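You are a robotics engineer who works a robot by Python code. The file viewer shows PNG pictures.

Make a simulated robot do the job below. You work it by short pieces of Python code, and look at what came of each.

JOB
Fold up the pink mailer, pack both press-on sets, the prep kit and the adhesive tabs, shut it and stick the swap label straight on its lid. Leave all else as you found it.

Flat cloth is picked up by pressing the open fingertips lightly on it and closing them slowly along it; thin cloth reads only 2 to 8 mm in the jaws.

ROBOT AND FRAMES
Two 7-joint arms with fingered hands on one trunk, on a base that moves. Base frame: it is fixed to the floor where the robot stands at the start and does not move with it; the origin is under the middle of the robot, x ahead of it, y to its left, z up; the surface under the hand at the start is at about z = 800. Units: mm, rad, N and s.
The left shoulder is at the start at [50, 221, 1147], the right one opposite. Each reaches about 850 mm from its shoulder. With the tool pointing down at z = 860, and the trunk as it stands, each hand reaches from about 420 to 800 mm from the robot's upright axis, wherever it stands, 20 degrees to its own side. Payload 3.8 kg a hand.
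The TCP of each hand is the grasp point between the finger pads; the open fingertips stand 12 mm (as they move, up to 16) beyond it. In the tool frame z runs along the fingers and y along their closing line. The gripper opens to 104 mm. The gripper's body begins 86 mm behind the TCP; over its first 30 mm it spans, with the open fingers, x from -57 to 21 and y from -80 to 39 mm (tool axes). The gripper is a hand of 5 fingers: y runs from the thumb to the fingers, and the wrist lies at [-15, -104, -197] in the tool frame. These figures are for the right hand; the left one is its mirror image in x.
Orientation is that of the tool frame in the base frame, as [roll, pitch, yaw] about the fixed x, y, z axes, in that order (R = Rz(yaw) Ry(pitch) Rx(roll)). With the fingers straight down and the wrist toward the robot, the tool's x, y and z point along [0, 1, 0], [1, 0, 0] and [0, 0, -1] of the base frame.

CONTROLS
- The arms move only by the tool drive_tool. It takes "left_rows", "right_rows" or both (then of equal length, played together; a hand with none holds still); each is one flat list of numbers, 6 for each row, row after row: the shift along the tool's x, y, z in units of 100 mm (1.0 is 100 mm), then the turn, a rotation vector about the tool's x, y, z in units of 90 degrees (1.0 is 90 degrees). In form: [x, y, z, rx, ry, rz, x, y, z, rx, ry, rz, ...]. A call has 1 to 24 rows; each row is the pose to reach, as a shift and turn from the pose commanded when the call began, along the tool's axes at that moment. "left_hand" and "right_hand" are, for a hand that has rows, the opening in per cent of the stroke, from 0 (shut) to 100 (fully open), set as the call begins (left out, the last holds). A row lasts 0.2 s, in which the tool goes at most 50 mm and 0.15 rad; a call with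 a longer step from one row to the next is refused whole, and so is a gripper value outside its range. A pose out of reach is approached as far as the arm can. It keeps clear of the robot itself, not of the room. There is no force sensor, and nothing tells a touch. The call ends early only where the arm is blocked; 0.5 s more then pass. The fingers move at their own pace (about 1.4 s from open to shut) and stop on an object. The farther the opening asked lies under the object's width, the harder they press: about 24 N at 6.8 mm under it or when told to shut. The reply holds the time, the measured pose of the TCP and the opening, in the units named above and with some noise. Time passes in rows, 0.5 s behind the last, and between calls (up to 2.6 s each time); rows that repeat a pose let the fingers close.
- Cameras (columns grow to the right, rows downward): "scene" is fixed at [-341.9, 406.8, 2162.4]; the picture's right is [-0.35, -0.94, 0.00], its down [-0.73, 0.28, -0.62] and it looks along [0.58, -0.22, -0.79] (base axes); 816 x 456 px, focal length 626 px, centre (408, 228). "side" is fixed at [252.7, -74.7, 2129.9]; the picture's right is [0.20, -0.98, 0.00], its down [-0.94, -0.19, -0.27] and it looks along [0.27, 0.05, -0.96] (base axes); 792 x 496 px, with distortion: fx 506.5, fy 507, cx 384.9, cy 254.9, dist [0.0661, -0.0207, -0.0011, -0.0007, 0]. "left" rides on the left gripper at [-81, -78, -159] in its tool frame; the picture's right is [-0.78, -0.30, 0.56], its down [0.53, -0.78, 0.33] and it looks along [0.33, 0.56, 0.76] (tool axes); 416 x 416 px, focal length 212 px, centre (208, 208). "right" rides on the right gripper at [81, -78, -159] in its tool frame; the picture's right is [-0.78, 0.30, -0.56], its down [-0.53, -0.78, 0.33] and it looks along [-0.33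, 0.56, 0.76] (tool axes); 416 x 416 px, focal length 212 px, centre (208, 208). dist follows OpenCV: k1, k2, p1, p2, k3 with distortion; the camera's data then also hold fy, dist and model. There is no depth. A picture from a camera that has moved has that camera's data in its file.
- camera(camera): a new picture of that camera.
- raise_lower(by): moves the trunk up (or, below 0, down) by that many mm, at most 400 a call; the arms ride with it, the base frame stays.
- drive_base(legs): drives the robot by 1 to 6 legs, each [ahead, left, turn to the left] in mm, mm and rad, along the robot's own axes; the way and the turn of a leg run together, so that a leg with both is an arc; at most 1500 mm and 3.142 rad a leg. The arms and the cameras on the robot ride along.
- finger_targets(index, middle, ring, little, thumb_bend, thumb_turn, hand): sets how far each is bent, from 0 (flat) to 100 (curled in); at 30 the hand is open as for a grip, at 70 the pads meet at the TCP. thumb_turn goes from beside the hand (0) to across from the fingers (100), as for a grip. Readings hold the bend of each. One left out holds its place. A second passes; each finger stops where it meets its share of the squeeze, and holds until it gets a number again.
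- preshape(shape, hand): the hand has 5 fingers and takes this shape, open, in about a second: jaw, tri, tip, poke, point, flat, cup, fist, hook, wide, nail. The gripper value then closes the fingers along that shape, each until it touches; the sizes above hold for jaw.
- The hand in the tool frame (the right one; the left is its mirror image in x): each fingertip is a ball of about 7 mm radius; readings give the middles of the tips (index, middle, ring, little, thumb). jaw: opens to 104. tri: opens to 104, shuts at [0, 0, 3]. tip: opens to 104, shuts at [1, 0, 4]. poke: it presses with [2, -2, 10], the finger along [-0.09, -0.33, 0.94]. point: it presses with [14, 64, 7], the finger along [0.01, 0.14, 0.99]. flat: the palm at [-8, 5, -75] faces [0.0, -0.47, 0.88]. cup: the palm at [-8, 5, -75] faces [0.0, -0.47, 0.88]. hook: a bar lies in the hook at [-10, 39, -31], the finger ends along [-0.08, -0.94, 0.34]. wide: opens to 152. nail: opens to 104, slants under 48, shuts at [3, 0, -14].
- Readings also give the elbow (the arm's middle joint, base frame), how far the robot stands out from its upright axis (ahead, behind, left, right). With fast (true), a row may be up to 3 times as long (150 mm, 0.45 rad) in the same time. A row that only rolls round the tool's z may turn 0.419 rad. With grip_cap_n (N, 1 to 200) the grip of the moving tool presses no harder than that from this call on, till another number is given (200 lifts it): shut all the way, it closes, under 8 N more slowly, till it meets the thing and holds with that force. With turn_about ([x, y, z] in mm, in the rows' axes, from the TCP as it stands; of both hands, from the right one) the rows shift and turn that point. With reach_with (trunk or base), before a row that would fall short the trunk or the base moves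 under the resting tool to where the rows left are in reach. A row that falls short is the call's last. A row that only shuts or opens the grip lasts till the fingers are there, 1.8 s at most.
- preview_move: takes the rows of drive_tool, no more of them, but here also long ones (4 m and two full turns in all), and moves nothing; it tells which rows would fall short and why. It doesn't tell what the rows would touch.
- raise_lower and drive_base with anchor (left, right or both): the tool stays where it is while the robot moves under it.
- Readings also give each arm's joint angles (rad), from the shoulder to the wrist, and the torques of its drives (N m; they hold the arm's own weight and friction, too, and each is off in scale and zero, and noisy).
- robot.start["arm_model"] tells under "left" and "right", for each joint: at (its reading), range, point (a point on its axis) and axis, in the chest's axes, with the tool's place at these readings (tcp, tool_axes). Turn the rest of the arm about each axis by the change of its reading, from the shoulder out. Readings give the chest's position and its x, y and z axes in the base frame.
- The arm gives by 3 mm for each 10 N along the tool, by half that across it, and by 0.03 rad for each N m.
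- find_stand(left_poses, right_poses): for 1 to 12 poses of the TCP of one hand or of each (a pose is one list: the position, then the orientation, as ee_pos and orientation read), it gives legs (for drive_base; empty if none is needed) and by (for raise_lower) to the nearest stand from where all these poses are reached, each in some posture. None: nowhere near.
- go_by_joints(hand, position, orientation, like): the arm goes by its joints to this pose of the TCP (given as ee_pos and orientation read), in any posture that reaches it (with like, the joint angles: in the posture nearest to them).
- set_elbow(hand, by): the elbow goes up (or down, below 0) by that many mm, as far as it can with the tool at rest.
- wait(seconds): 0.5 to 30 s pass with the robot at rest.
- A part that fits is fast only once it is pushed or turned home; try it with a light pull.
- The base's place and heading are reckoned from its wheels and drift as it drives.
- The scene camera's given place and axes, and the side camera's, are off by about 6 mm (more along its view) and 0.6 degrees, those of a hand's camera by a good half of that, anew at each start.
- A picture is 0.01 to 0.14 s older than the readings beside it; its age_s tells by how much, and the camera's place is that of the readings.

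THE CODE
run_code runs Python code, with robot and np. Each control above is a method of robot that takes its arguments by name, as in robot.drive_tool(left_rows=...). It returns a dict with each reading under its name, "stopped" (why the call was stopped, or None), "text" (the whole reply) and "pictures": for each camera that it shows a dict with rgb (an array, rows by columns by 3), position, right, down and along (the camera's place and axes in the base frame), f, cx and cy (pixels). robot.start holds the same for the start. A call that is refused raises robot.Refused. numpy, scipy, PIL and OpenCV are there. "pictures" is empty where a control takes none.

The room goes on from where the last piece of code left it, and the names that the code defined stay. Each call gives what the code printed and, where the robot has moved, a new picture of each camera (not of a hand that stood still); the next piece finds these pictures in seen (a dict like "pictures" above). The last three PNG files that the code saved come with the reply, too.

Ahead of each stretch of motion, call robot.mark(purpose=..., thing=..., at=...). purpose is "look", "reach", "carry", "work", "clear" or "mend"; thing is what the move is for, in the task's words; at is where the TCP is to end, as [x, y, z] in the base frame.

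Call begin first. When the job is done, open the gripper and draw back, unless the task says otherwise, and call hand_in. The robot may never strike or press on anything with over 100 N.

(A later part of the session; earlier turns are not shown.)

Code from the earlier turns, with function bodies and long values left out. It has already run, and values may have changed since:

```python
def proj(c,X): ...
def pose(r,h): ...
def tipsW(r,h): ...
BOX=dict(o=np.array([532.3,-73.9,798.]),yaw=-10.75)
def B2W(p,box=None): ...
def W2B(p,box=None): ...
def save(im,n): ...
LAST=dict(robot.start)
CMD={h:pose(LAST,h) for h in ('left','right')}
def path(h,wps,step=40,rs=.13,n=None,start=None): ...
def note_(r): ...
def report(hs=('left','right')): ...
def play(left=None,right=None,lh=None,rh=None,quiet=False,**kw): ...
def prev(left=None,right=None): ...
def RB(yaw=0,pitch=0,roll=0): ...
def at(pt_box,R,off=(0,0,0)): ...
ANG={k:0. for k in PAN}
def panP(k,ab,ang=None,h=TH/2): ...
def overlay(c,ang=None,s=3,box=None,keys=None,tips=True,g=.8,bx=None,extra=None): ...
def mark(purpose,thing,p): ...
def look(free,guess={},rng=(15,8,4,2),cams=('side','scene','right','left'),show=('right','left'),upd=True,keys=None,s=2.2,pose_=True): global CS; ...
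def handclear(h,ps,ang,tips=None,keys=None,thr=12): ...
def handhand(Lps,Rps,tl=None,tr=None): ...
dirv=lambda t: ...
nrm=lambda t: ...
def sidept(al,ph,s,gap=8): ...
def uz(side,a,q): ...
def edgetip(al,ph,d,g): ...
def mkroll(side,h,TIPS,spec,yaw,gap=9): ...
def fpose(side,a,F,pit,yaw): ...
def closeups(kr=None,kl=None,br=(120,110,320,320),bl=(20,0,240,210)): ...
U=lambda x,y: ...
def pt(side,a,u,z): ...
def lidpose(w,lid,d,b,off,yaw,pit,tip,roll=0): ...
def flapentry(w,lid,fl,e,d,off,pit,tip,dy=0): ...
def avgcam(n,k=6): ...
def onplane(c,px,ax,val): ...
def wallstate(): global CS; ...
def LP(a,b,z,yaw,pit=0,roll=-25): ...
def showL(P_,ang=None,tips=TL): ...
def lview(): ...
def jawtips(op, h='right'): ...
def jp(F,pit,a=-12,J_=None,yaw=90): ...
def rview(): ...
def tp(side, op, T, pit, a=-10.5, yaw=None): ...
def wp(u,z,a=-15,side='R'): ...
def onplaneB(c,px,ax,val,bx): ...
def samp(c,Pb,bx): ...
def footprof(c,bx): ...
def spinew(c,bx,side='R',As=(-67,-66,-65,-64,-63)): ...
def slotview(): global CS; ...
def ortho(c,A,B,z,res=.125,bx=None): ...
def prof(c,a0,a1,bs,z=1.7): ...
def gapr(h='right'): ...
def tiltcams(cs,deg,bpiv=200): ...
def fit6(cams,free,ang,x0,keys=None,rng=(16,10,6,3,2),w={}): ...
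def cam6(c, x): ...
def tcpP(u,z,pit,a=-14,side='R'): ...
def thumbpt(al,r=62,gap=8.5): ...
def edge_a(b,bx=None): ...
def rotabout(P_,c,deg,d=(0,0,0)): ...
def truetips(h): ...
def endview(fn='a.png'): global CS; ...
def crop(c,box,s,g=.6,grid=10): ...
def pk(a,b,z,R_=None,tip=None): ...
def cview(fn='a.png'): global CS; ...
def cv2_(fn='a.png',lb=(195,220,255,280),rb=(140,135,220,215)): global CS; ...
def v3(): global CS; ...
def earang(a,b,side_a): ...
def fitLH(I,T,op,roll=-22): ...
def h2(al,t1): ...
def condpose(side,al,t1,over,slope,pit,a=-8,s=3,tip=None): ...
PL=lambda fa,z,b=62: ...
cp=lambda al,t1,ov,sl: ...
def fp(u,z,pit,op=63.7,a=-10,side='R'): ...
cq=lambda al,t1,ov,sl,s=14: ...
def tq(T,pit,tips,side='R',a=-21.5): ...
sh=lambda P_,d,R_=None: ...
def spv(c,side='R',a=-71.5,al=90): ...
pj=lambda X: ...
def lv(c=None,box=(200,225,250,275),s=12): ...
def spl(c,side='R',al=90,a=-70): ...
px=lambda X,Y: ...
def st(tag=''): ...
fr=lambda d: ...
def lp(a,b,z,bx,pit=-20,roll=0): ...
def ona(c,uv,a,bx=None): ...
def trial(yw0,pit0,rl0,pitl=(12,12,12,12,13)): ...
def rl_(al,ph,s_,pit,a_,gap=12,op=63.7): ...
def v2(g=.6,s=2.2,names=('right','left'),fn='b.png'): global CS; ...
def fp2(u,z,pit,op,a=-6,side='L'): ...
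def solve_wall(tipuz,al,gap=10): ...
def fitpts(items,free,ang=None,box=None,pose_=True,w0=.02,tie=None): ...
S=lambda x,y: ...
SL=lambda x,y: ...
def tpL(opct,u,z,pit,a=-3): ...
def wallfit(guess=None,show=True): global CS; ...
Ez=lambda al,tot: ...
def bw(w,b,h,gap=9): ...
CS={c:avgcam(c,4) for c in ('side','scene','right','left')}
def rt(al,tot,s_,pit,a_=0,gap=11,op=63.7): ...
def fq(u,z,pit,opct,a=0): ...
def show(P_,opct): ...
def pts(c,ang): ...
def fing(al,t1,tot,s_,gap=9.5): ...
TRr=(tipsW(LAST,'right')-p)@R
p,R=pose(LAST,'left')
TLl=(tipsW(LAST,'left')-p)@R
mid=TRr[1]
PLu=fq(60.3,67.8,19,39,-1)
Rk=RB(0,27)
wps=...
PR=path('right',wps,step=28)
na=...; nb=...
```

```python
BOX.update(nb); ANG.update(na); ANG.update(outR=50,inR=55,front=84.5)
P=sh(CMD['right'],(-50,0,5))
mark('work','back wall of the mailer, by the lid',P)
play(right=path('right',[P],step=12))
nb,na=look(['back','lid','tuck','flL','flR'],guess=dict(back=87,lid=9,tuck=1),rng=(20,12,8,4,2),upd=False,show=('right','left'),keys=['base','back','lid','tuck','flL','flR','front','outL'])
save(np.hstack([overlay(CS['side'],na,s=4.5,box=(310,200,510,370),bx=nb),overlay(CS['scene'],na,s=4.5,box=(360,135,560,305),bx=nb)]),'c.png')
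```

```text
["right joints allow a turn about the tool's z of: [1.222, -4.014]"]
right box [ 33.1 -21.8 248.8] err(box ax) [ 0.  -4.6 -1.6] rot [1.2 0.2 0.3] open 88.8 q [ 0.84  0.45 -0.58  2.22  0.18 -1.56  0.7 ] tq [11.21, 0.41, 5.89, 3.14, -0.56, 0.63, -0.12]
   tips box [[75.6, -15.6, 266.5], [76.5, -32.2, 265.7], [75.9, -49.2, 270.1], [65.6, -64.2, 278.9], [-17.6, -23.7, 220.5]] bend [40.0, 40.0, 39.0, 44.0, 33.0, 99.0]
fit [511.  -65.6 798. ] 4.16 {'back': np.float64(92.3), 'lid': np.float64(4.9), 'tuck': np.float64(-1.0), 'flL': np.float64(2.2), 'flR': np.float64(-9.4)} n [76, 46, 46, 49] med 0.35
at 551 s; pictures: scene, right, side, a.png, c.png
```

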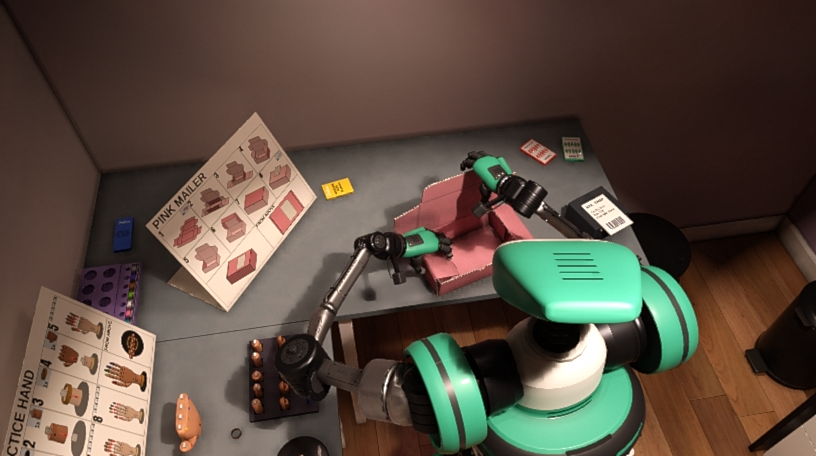

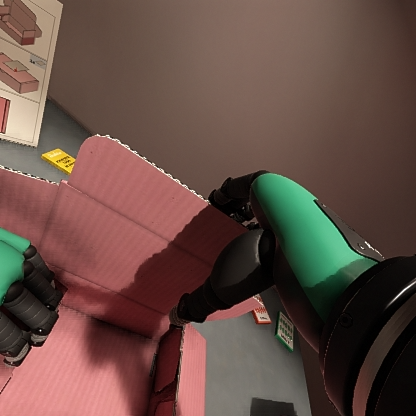

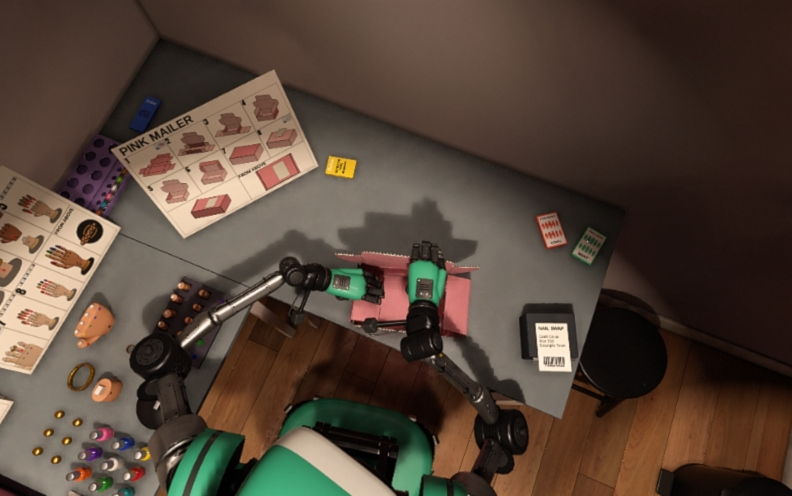

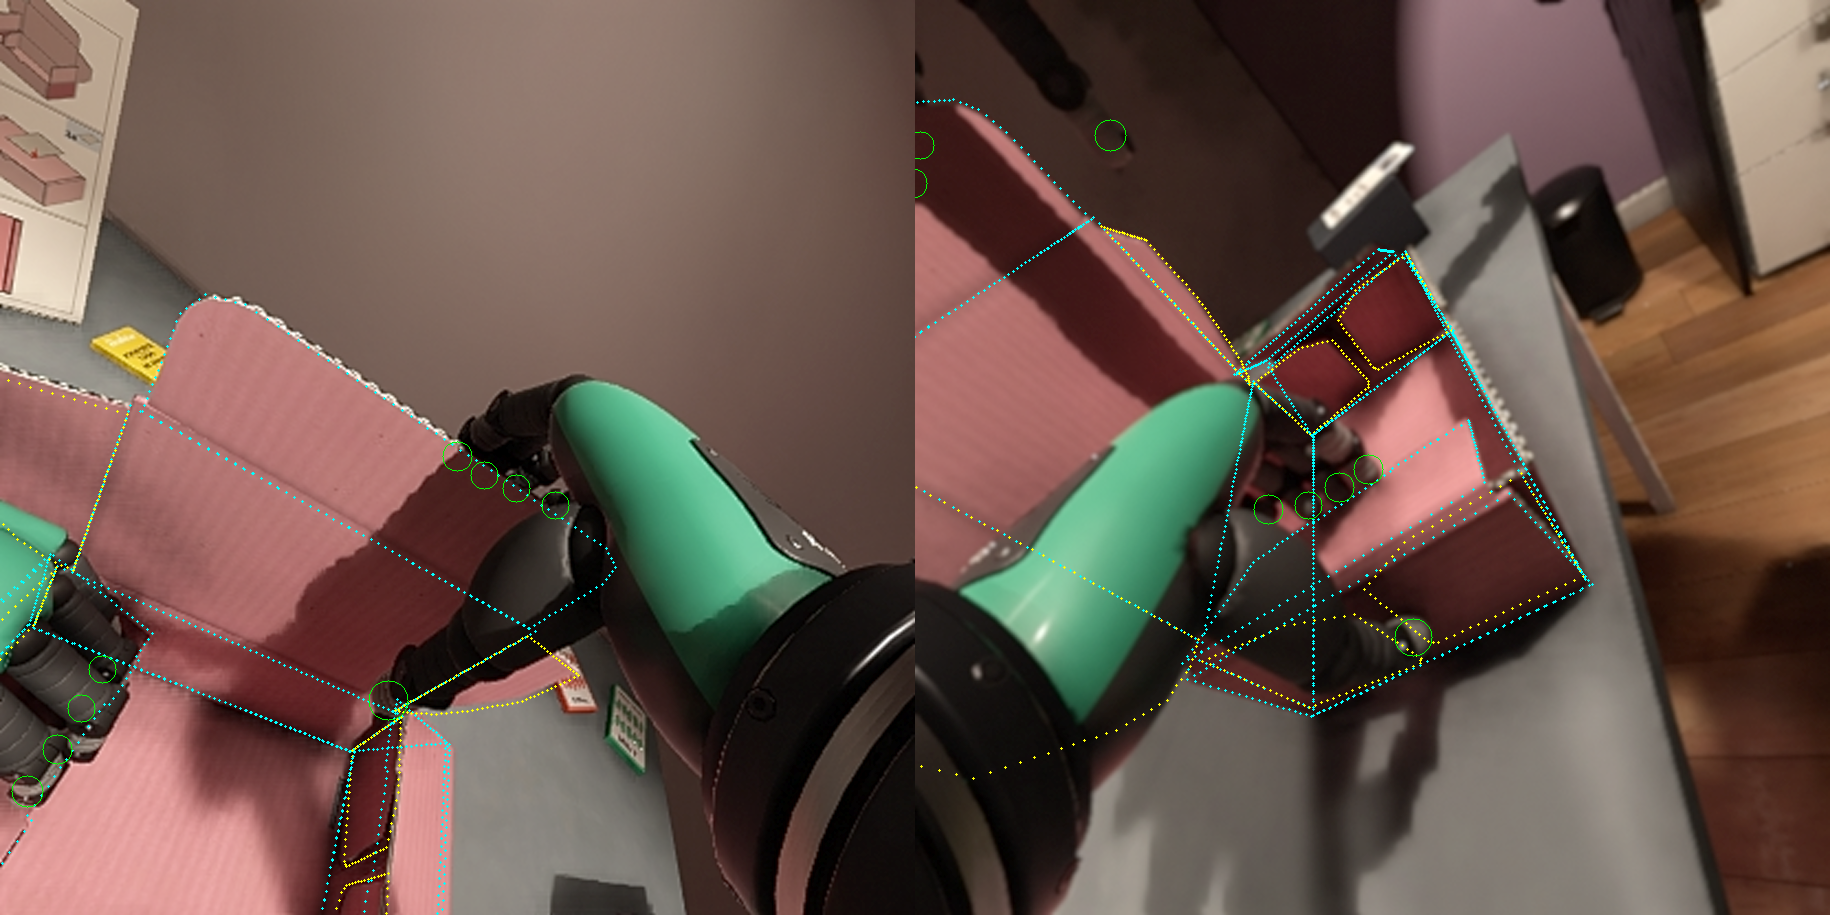

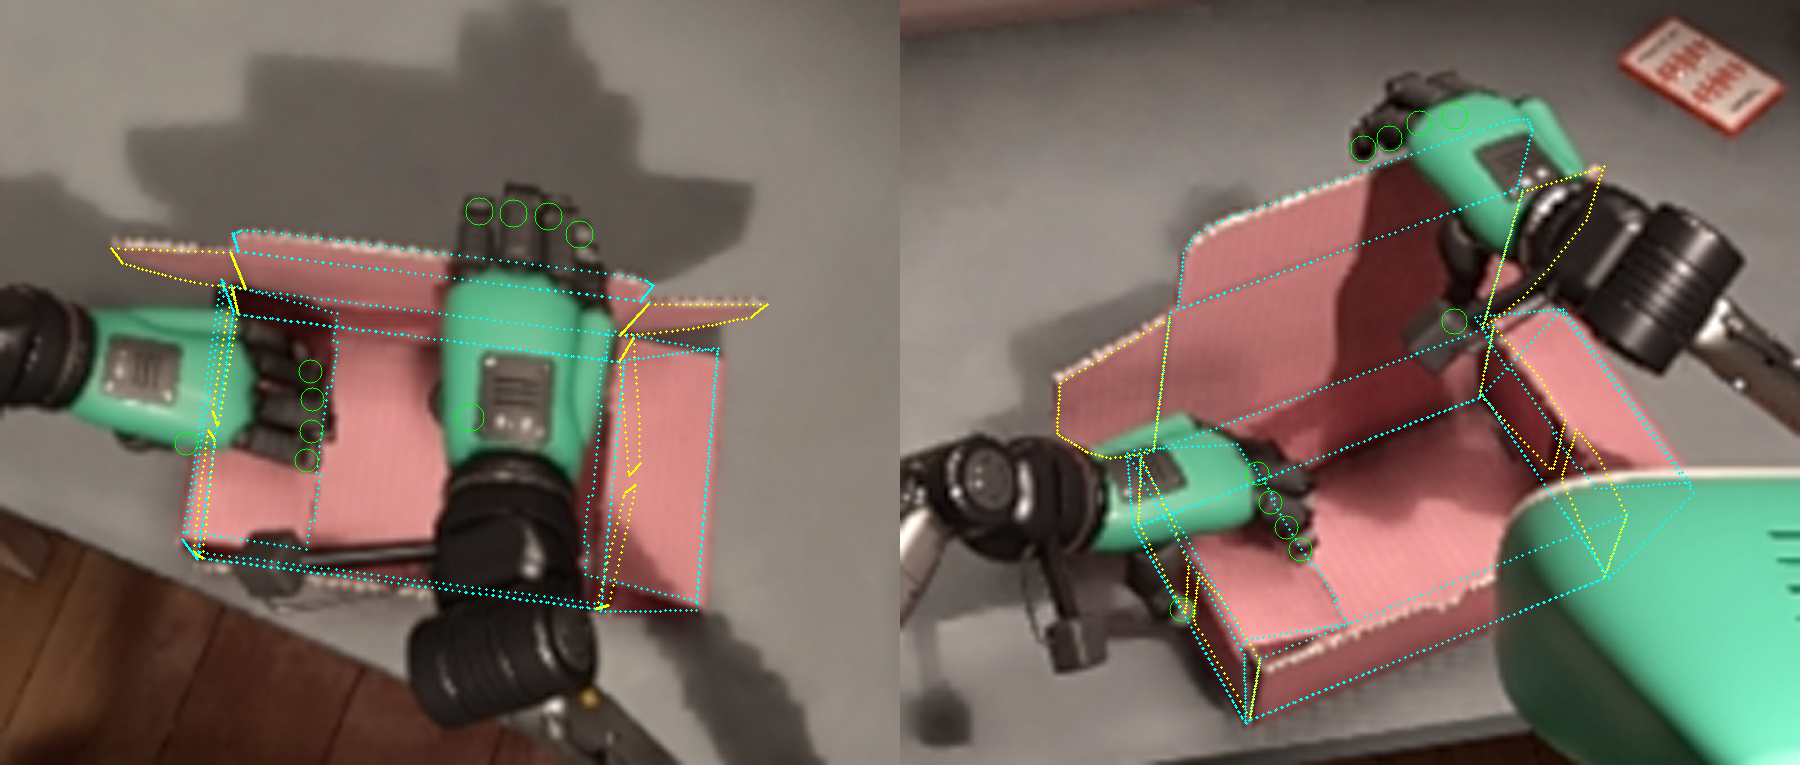

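```python
ANG.update(back=91,lid=6,tuck=-1,flL=2,flR=-9)
cL=avgcam('left',4); cS=avgcam('side',5); cC=avgcam('scene',5)
a=crop(cL,(200,100,330,280),5,.55,20)
u=proj(cS,B2W(np.array([[-74,100,70.]])))[0]; x0,y0=int(u[0])-25,int(u[1])-35
b=crop(cS,(x0,y0,x0+60,y0+60),15,.6,10)
save(np.hstack([a,b]),'a.png')
for f in (78,82,86,90):
    A={**ANG,'front':f}; X=B2W(panP('front',[(-147.5,115.5),(-147.5,-115.5),(-147.5,60)],A,0))
    print(f,proj(cL,X).round(1).tolist(),proj(cS,X).round(1).tolist())
X=B2W(panP('outL',[(-75.5,192),(-75.5,118.5)],ANG,0)); print(proj(cL,X).round(1).tolist(),proj(cS,X).round(1).tolist())
```

```text
78 [[288.9, 205.9], [228.2, 110.9], [263.7, 166.4]] [[352.7, 326.9], [445.2, 338.3], [374.8, 329.6]]
82 [[281.7, 209.1], [225.2, 112.6], [258.2, 169.1]] [[353.0, 324.9], [445.5, 336.2], [375.1, 327.6]]
86 [[274.6, 212.5], [222.3, 114.6], [253.0, 172.1]] [[353.3, 322.8], [445.7, 334.1], [375.3, 325.5]]
90 [[268.0, 216.3], [219.5, 116.8], [248.0, 175.3]] [[353.5, 320.8], [445.8, 332.1], [375.6, 323.4]]
[[272.2, 223.5], [309.6, 265.0]] [[350.5, 320.6], [353.8, 325.0]]
at 551 s; pictures: a.png
```

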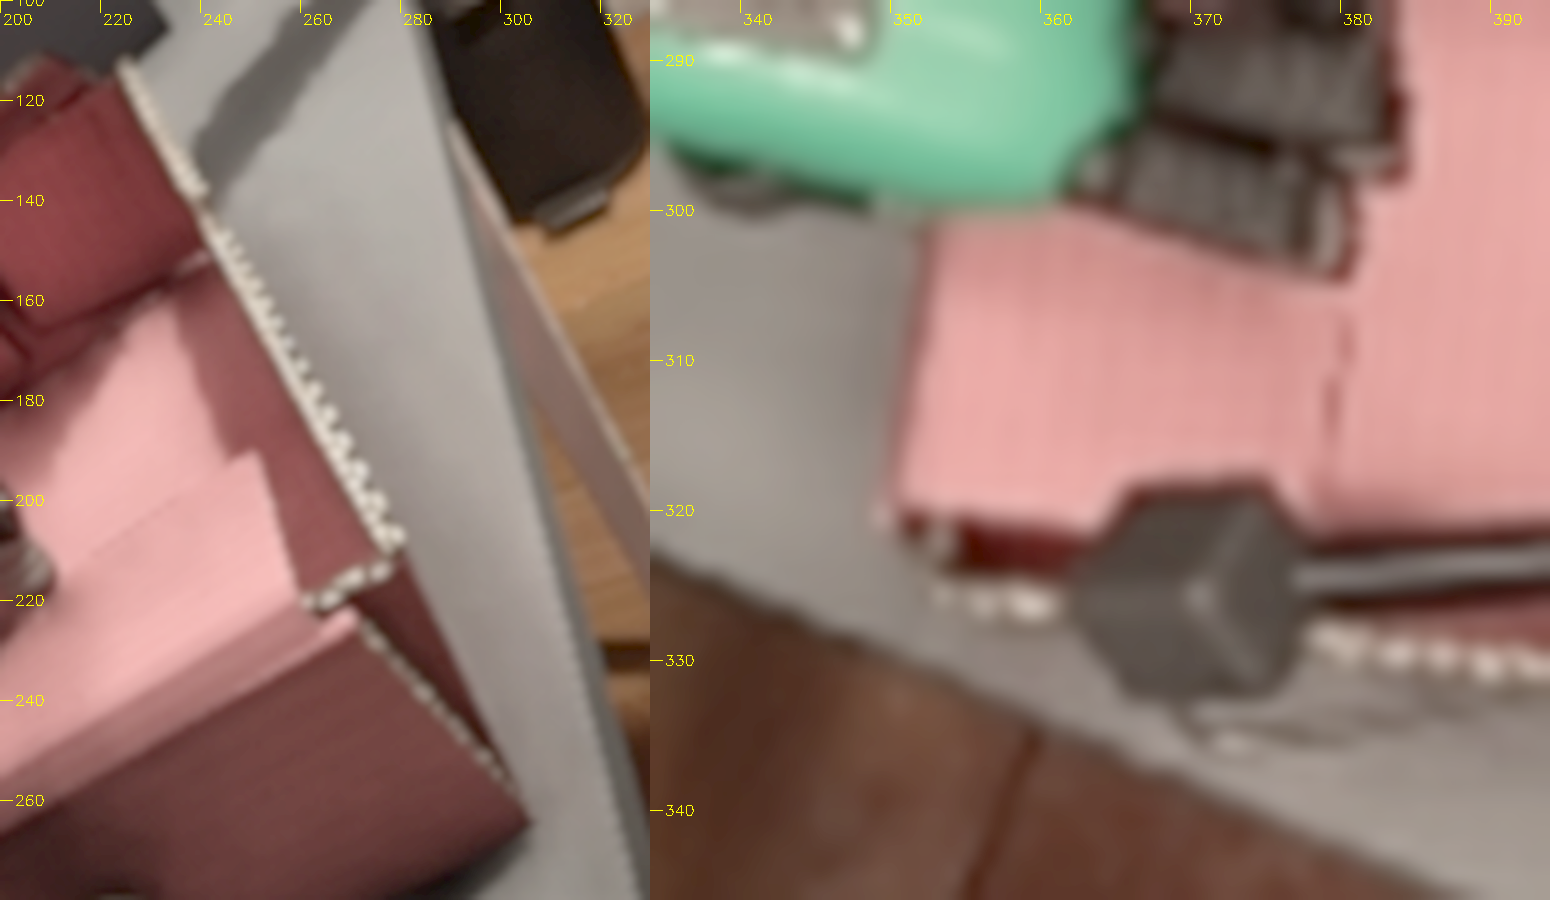

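```python
ANG.update(front=81.5)
P=sh(CMD['right'],(42,0,4))
mark('clear','lid of the mailer',P)
play(right=path('right',[P],step=9))
nb,na=look(['back','lid','tuck','flL','flR'],guess=dict(back=86,lid=6,tuck=0),rng=(20,12,8,4,2),upd=False,show=('right','left'),keys=['base','back','lid','tuck','flL','flR','front','outL'])
print(panP('tuck',[(359.5,0)],na))
```

```text
["right joints allow a turn about the tool's z of: [1.396, -3.84]"]
right box [ 76.  -20.6 251.7] err(box ax) [ 0.9 -3.5 -2.7] rot [1.1 0.4 0.3] open 88.8 q [ 0.91  0.4  -0.59  2.05  0.19 -1.49  0.66] tq [11.6, 0.65, 6.14, 3.98, -0.7, 0.88, -0.02]
   tips box [[118.6, -14.4, 269.2], [119.4, -31.1, 268.4], [118.9, -48.1, 272.9], [110.9, -63.2, 282.0], [25.3, -22.6, 223.6]] bend [40.0, 40.0, 39.0, 43.0, 33.0, 99.0]
fit [512.7 -64.9 798. ] 4.14 {'back': np.float64(87.1), 'lid': np.float64(6.5), 'tuck': np.float64(1.2), 'flL': np.float64(4.6), 'flR': np.float64(-7.0)} n [102, 62, 65, 68] med 0.32
[[ 62.94891225   0.         285.52990345]]
at 553 s; pictures: scene, right, side, a.png
```

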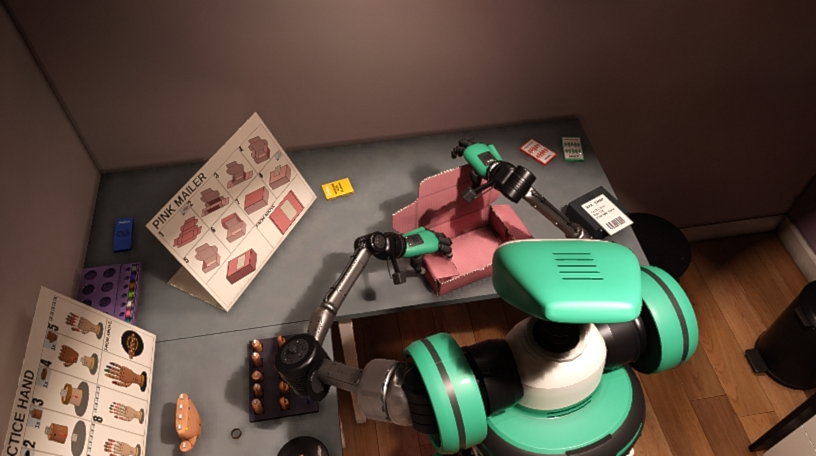

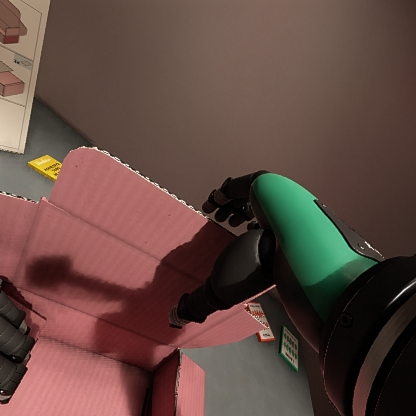

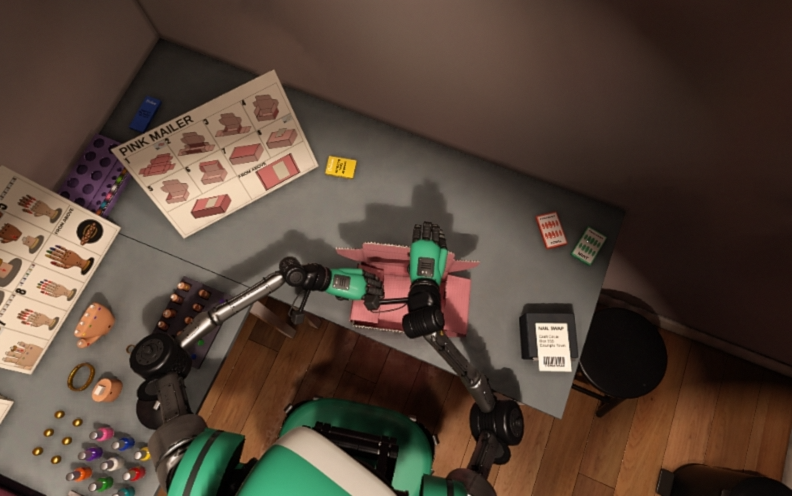

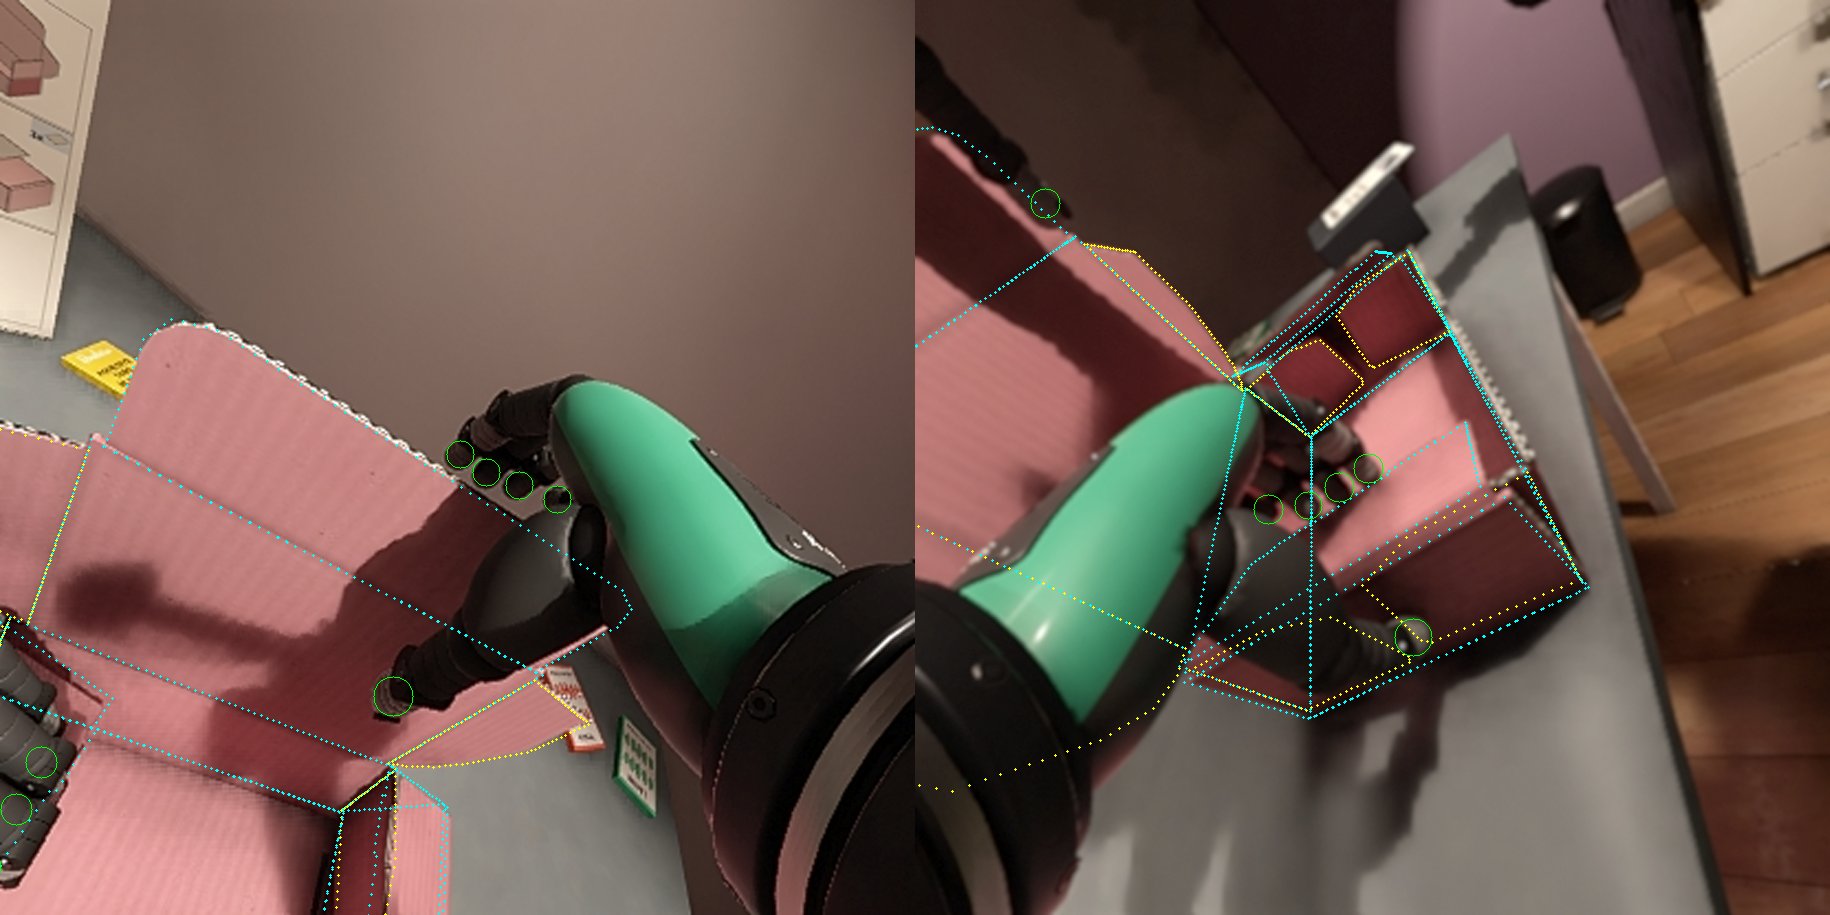

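```python
BOX.update(o=np.array([511.,-65.3,798.]),yaw=4.4); ANG.update(back=87.5,lid=6.3,tuck=1,flL=3,flR=-7)
Ra=RB(0,-14); PA=(B2W([-65,-18,20]),Ra)
wps=[at((112,-30,300),Rk,mid),at((85,-30,310),Rk,mid),at((35,-30,300),RB(0,22),mid),(B2W([-55,-20,165]),RB(0,2)),(B2W([-68,-18,90]),RB(0,-12)),(B2W([-68,-18,45]),Ra,22),(*PA,10)]
PR=path('right',wps,step=32)
for P in PR: print(W2B(P[0]).round(0),handclear('right',P,ANG,TRr,thr=8))
print(handhand([CMD['left']],PR,TLl,TRr))
mark('reach','floor and front wall of the mailer',PA)
play(right=PR)
v2()
```

```text
[ 67. -19. 283.] {}
[ 38. -19. 292.] {}
[  7. -19. 288.] {}
[-14. -19. 273.] {}
[-25. -19. 244.] {}
[-36. -19. 216.] {}
[-47. -20. 187.] {}
[-56. -20. 158.] {}
[-61. -19. 128.] {}
[-67. -18.  97.] {}
[-68. -18.  74.] {}
[-68. -18.  53.] {}
[-67. -18.  39.] {}
[-66. -18.  30.] {'base': (4.8, 23), 'front': (4.1, 40)}
[-65. -18.  20.] {'base': (-4.7, 23), 'front': (1.8, 40)}
45
["right joints allow a turn about the tool's z of: [0.524, -3.665]"]
right box [-64.9 -16.2  26. ] err(box ax) [0.1 1.8 6. ] rot [ 1.8 -1.2  0.1] open 87.4 q [ 0.55  0.44 -0.64  2.05  0.39 -1.72  0.7 ] tq [3.21, 2.66, 1.47, 0.41, 0.09, -0.25, -0.11]
   tips box [[-23.3, -9.9, 12.9], [-24.6, -26.6, 12.7], [-18.2, -43.2, 15.0], [-18.5, -58.4, 27.1], [-122.0, -18.6, 36.4]] bend [41.0, 43.0, 39.0, 43.0, 33.0, 99.0]
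at 556 s; pictures: scene, right, side, b.png
```

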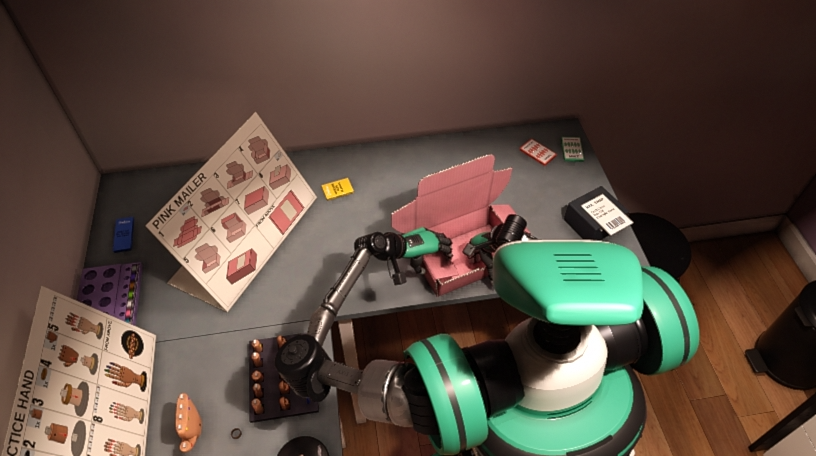

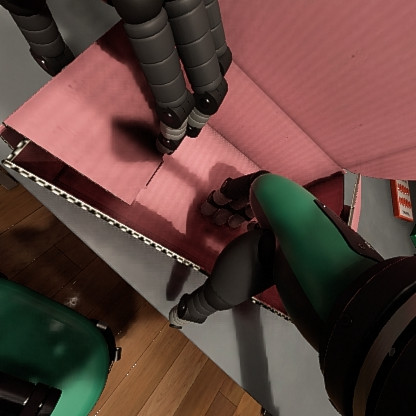

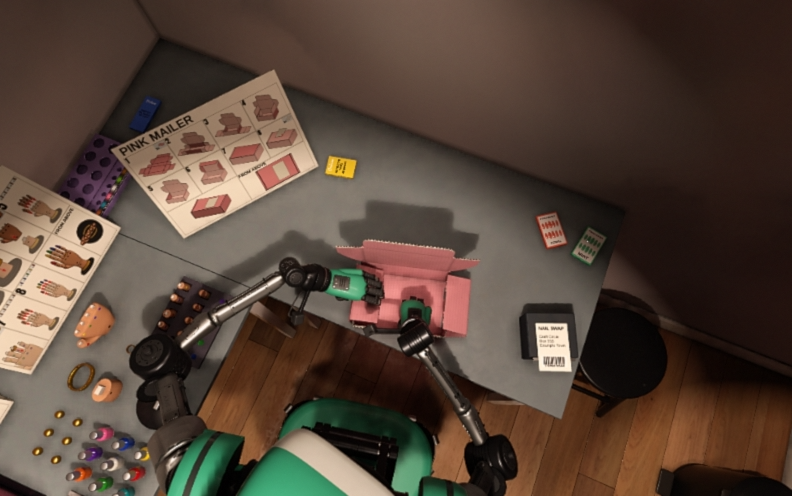

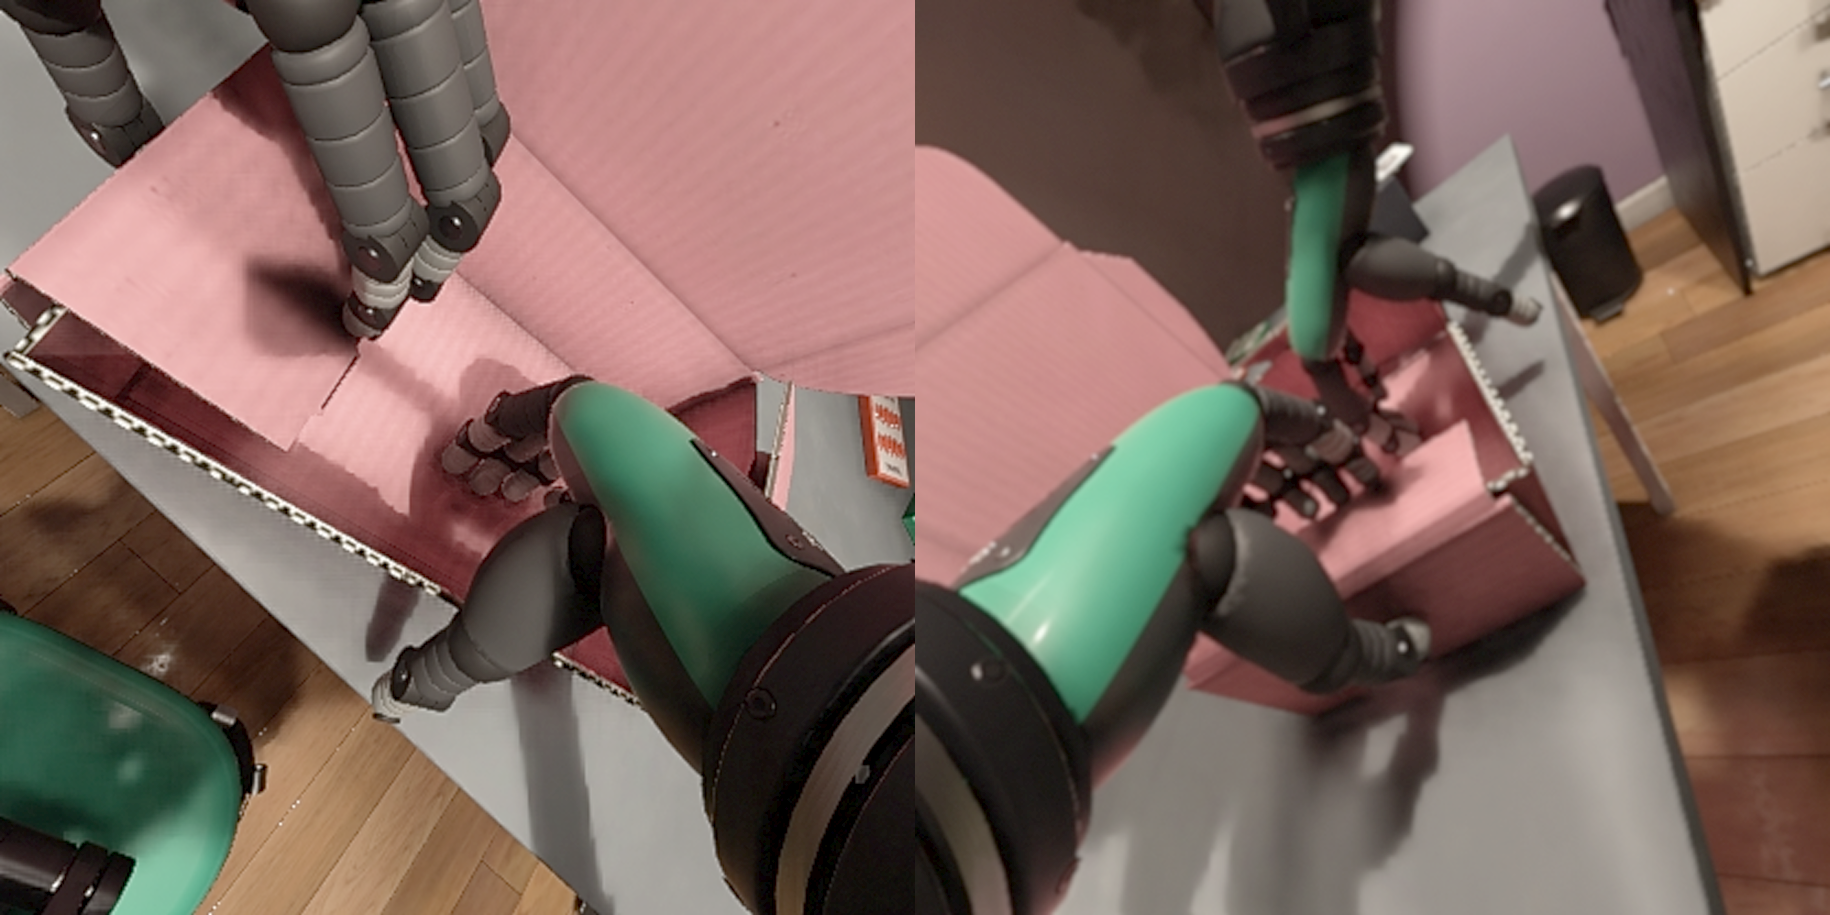

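```python
mark('work','front wall of the mailer',CMD['right'])
r=note_(robot.finger_targets(thumb_bend=45,hand='right')); report(['right'])
v2()
def frontang():
    cL=avgcam('left',3); save(np.hstack([crop(cL,(200,100,330,280),5,.55,20),crop(avgcam('right',3),(0,90,180,270),5,.5,20)]),'a.png')
    for f in (82,86,90):
        A={**ANG,'front':f}; X=B2W(panP('front',[(-147.5,115.5)],A,0)); print(f,proj(cL,X).round(1).tolist())
    X=B2W(panP('outL',[(-75.5,192),(-75.5,118.5)],ANG,0)); print('outer',proj(cL,X).round(1).tolist())
frontang()
```

```text
right box [-63.3 -14.4  26.2] err(box ax) [1.7 3.6 6.2] rot [ 1.5 -1.7  0.4] open 66.6 q [ 0.55  0.44 -0.64  2.05  0.38 -1.71  0.69] tq [3.3, 3.52, 1.44, 0.18, 0.54, -1.47, -0.12]
   tips box [[-25.6, -5.7, 13.7], [-20.9, -24.8, 12.6], [-16.3, -41.3, 15.8], [-16.7, -56.4, 27.9], [-104.0, -13.3, 32.1]] bend [44.0, 41.0, 39.0, 43.0, 44.0, 99.0]
82 [[277.4, 210.8]]
86 [[270.4, 214.2]]
90 [[263.8, 217.9]]
outer [[267.8, 225.2], [306.2, 266.4]]
at 558 s; pictures: scene, right, left, side, b.png, a.png
```

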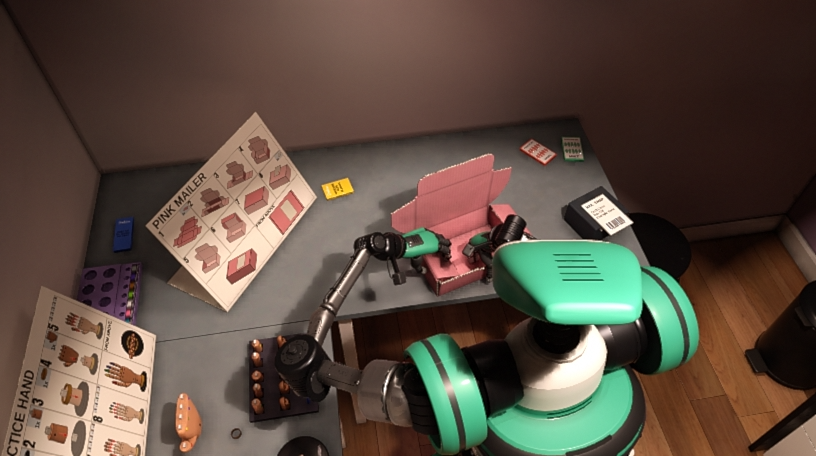

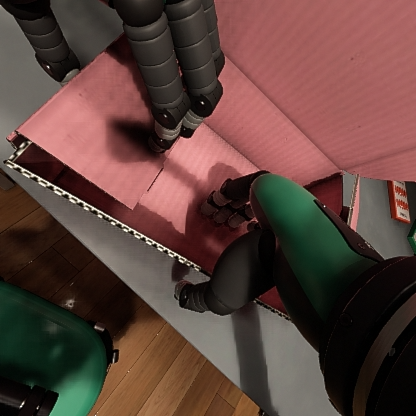

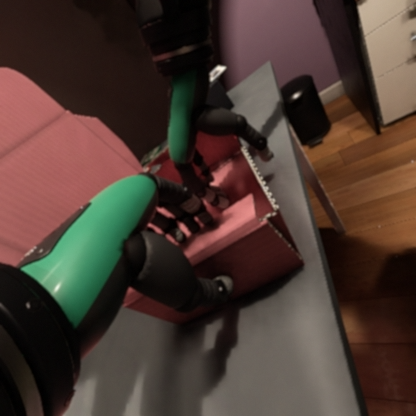

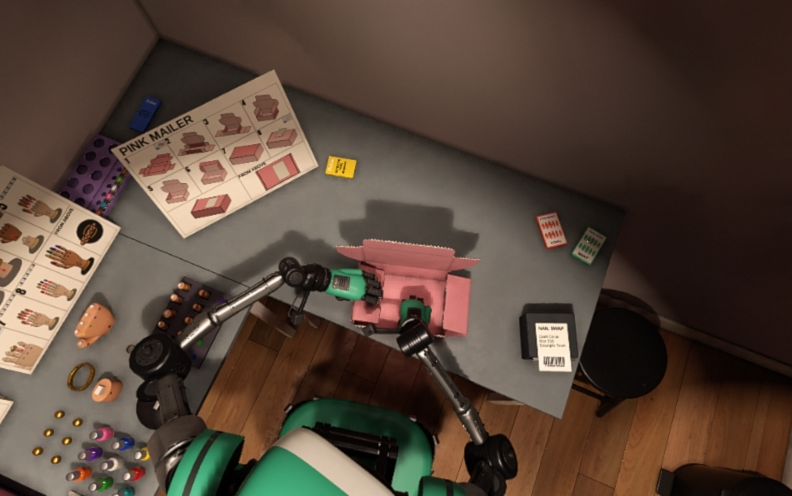

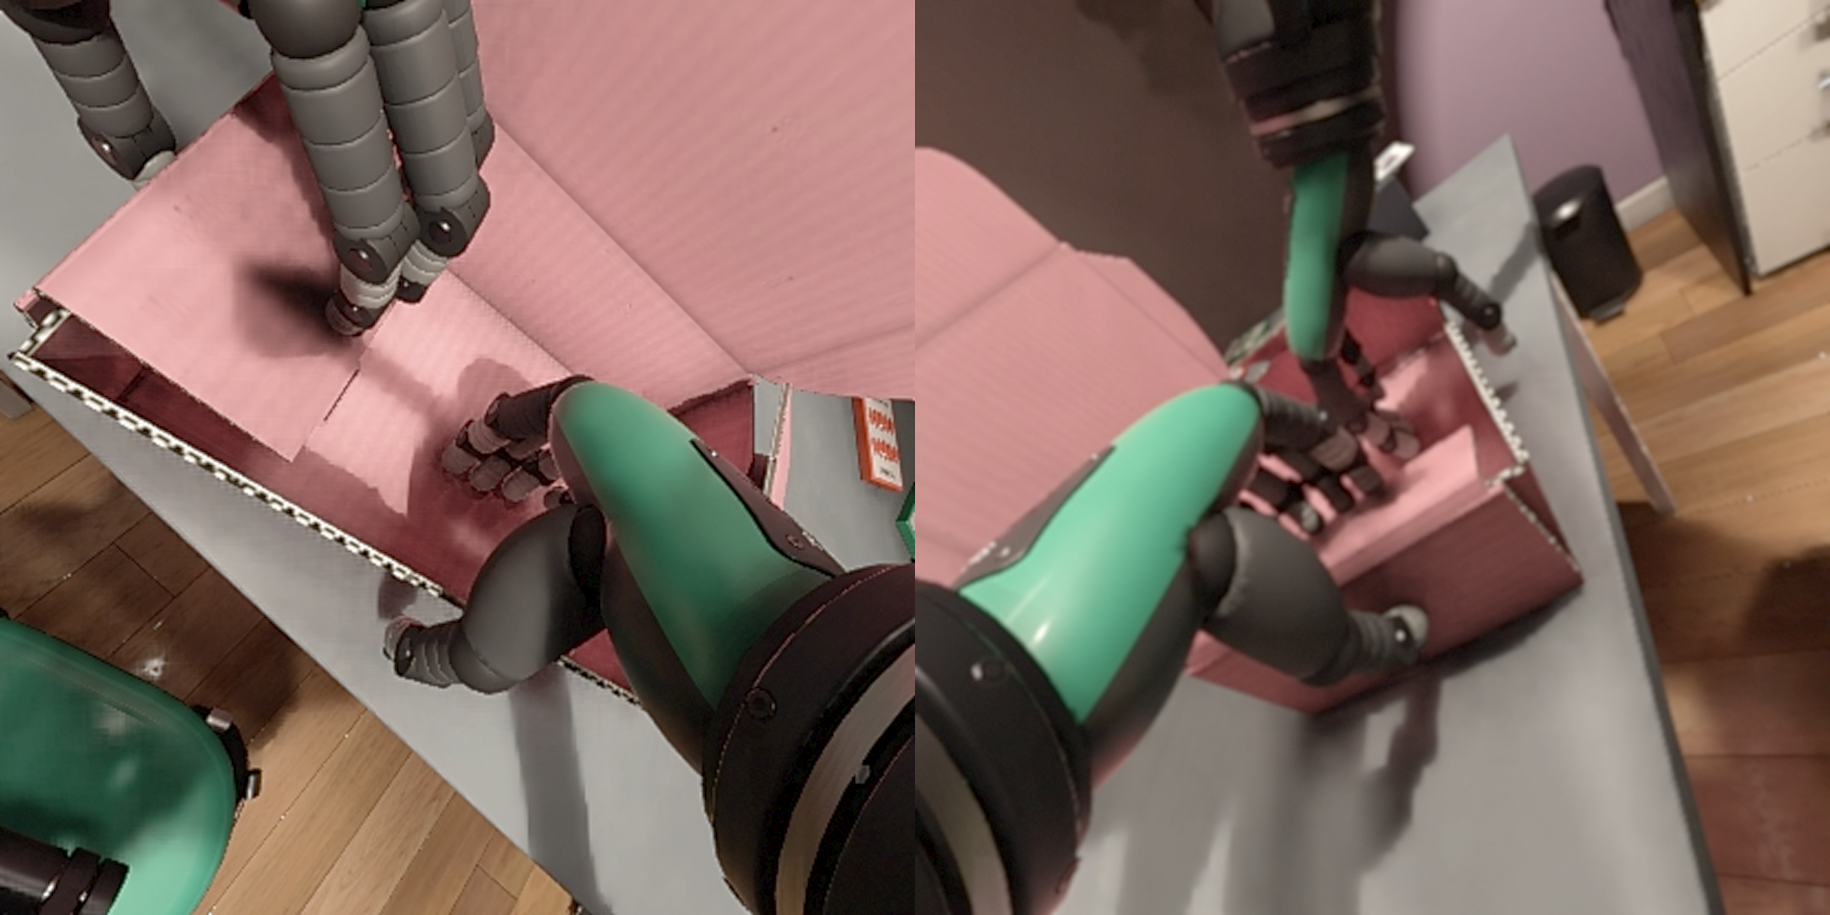

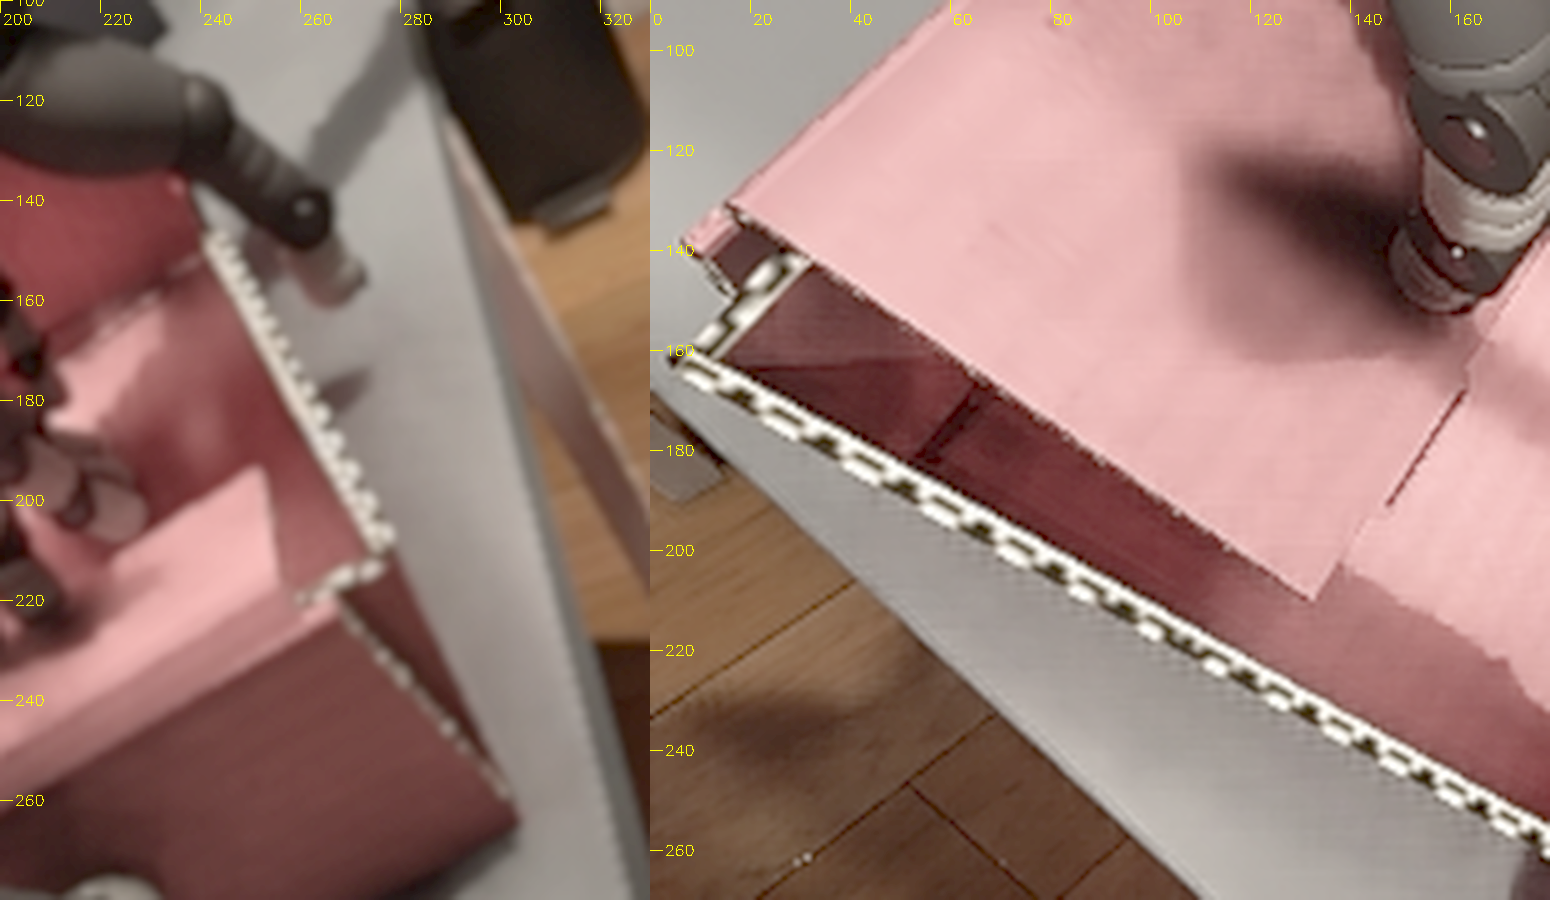

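```python
r=note_(robot.finger_targets(thumb_bend=55,hand='right')); report()
v2(); frontang()
```

```text
left box [-16.4  96.3  59.1] err(box ax) [-2.7  1.2 -0.4] rot [ 0.3 -0.  -0.3] open 51.3 q [ 1.12  0.78 -1.19  1.66  1.92 -0.87 -1.  ] tq [13.17, 3.21, 4.74, 4.5, 0.45, 0.44, 0.34]
   tips box [[-22.3, 64.3, 65.6], [-5.5, 65.8, 65.8], [11.0, 70.9, 68.0], [25.5, 72.3, 79.9], [-16.4, 128.4, 45.1]] bend [50.0, 51.0, 55.0, 55.0, 51.0, 100.0]
right box [-64.8 -15.3  26.5] err(box ax) [0.2 2.7 6.5] rot [ 1.3 -1.7  0.5] open 51.3 q [ 0.55  0.44 -0.64  2.05  0.38 -1.71  0.7 ] tq [3.84, 3.2, 2.2, 0.03, 0.26, -0.83, -0.06]
   tips box [[-21.0, -9.0, 12.5], [-20.1, -26.0, 13.7], [-17.7, -42.2, 16.1], [-18.1, -57.2, 28.3], [-86.1, -10.8, 28.9]] bend [41.0, 40.0, 39.0, 43.0, 56.0, 99.0]
82 [[277.8, 211.7]]
86 [[270.8, 215.1]]
90 [[264.1, 218.8]]
outer [[268.2, 226.1], [306.6, 267.0]]
at 560 s; pictures: scene, right, side, b.png, a.png
```

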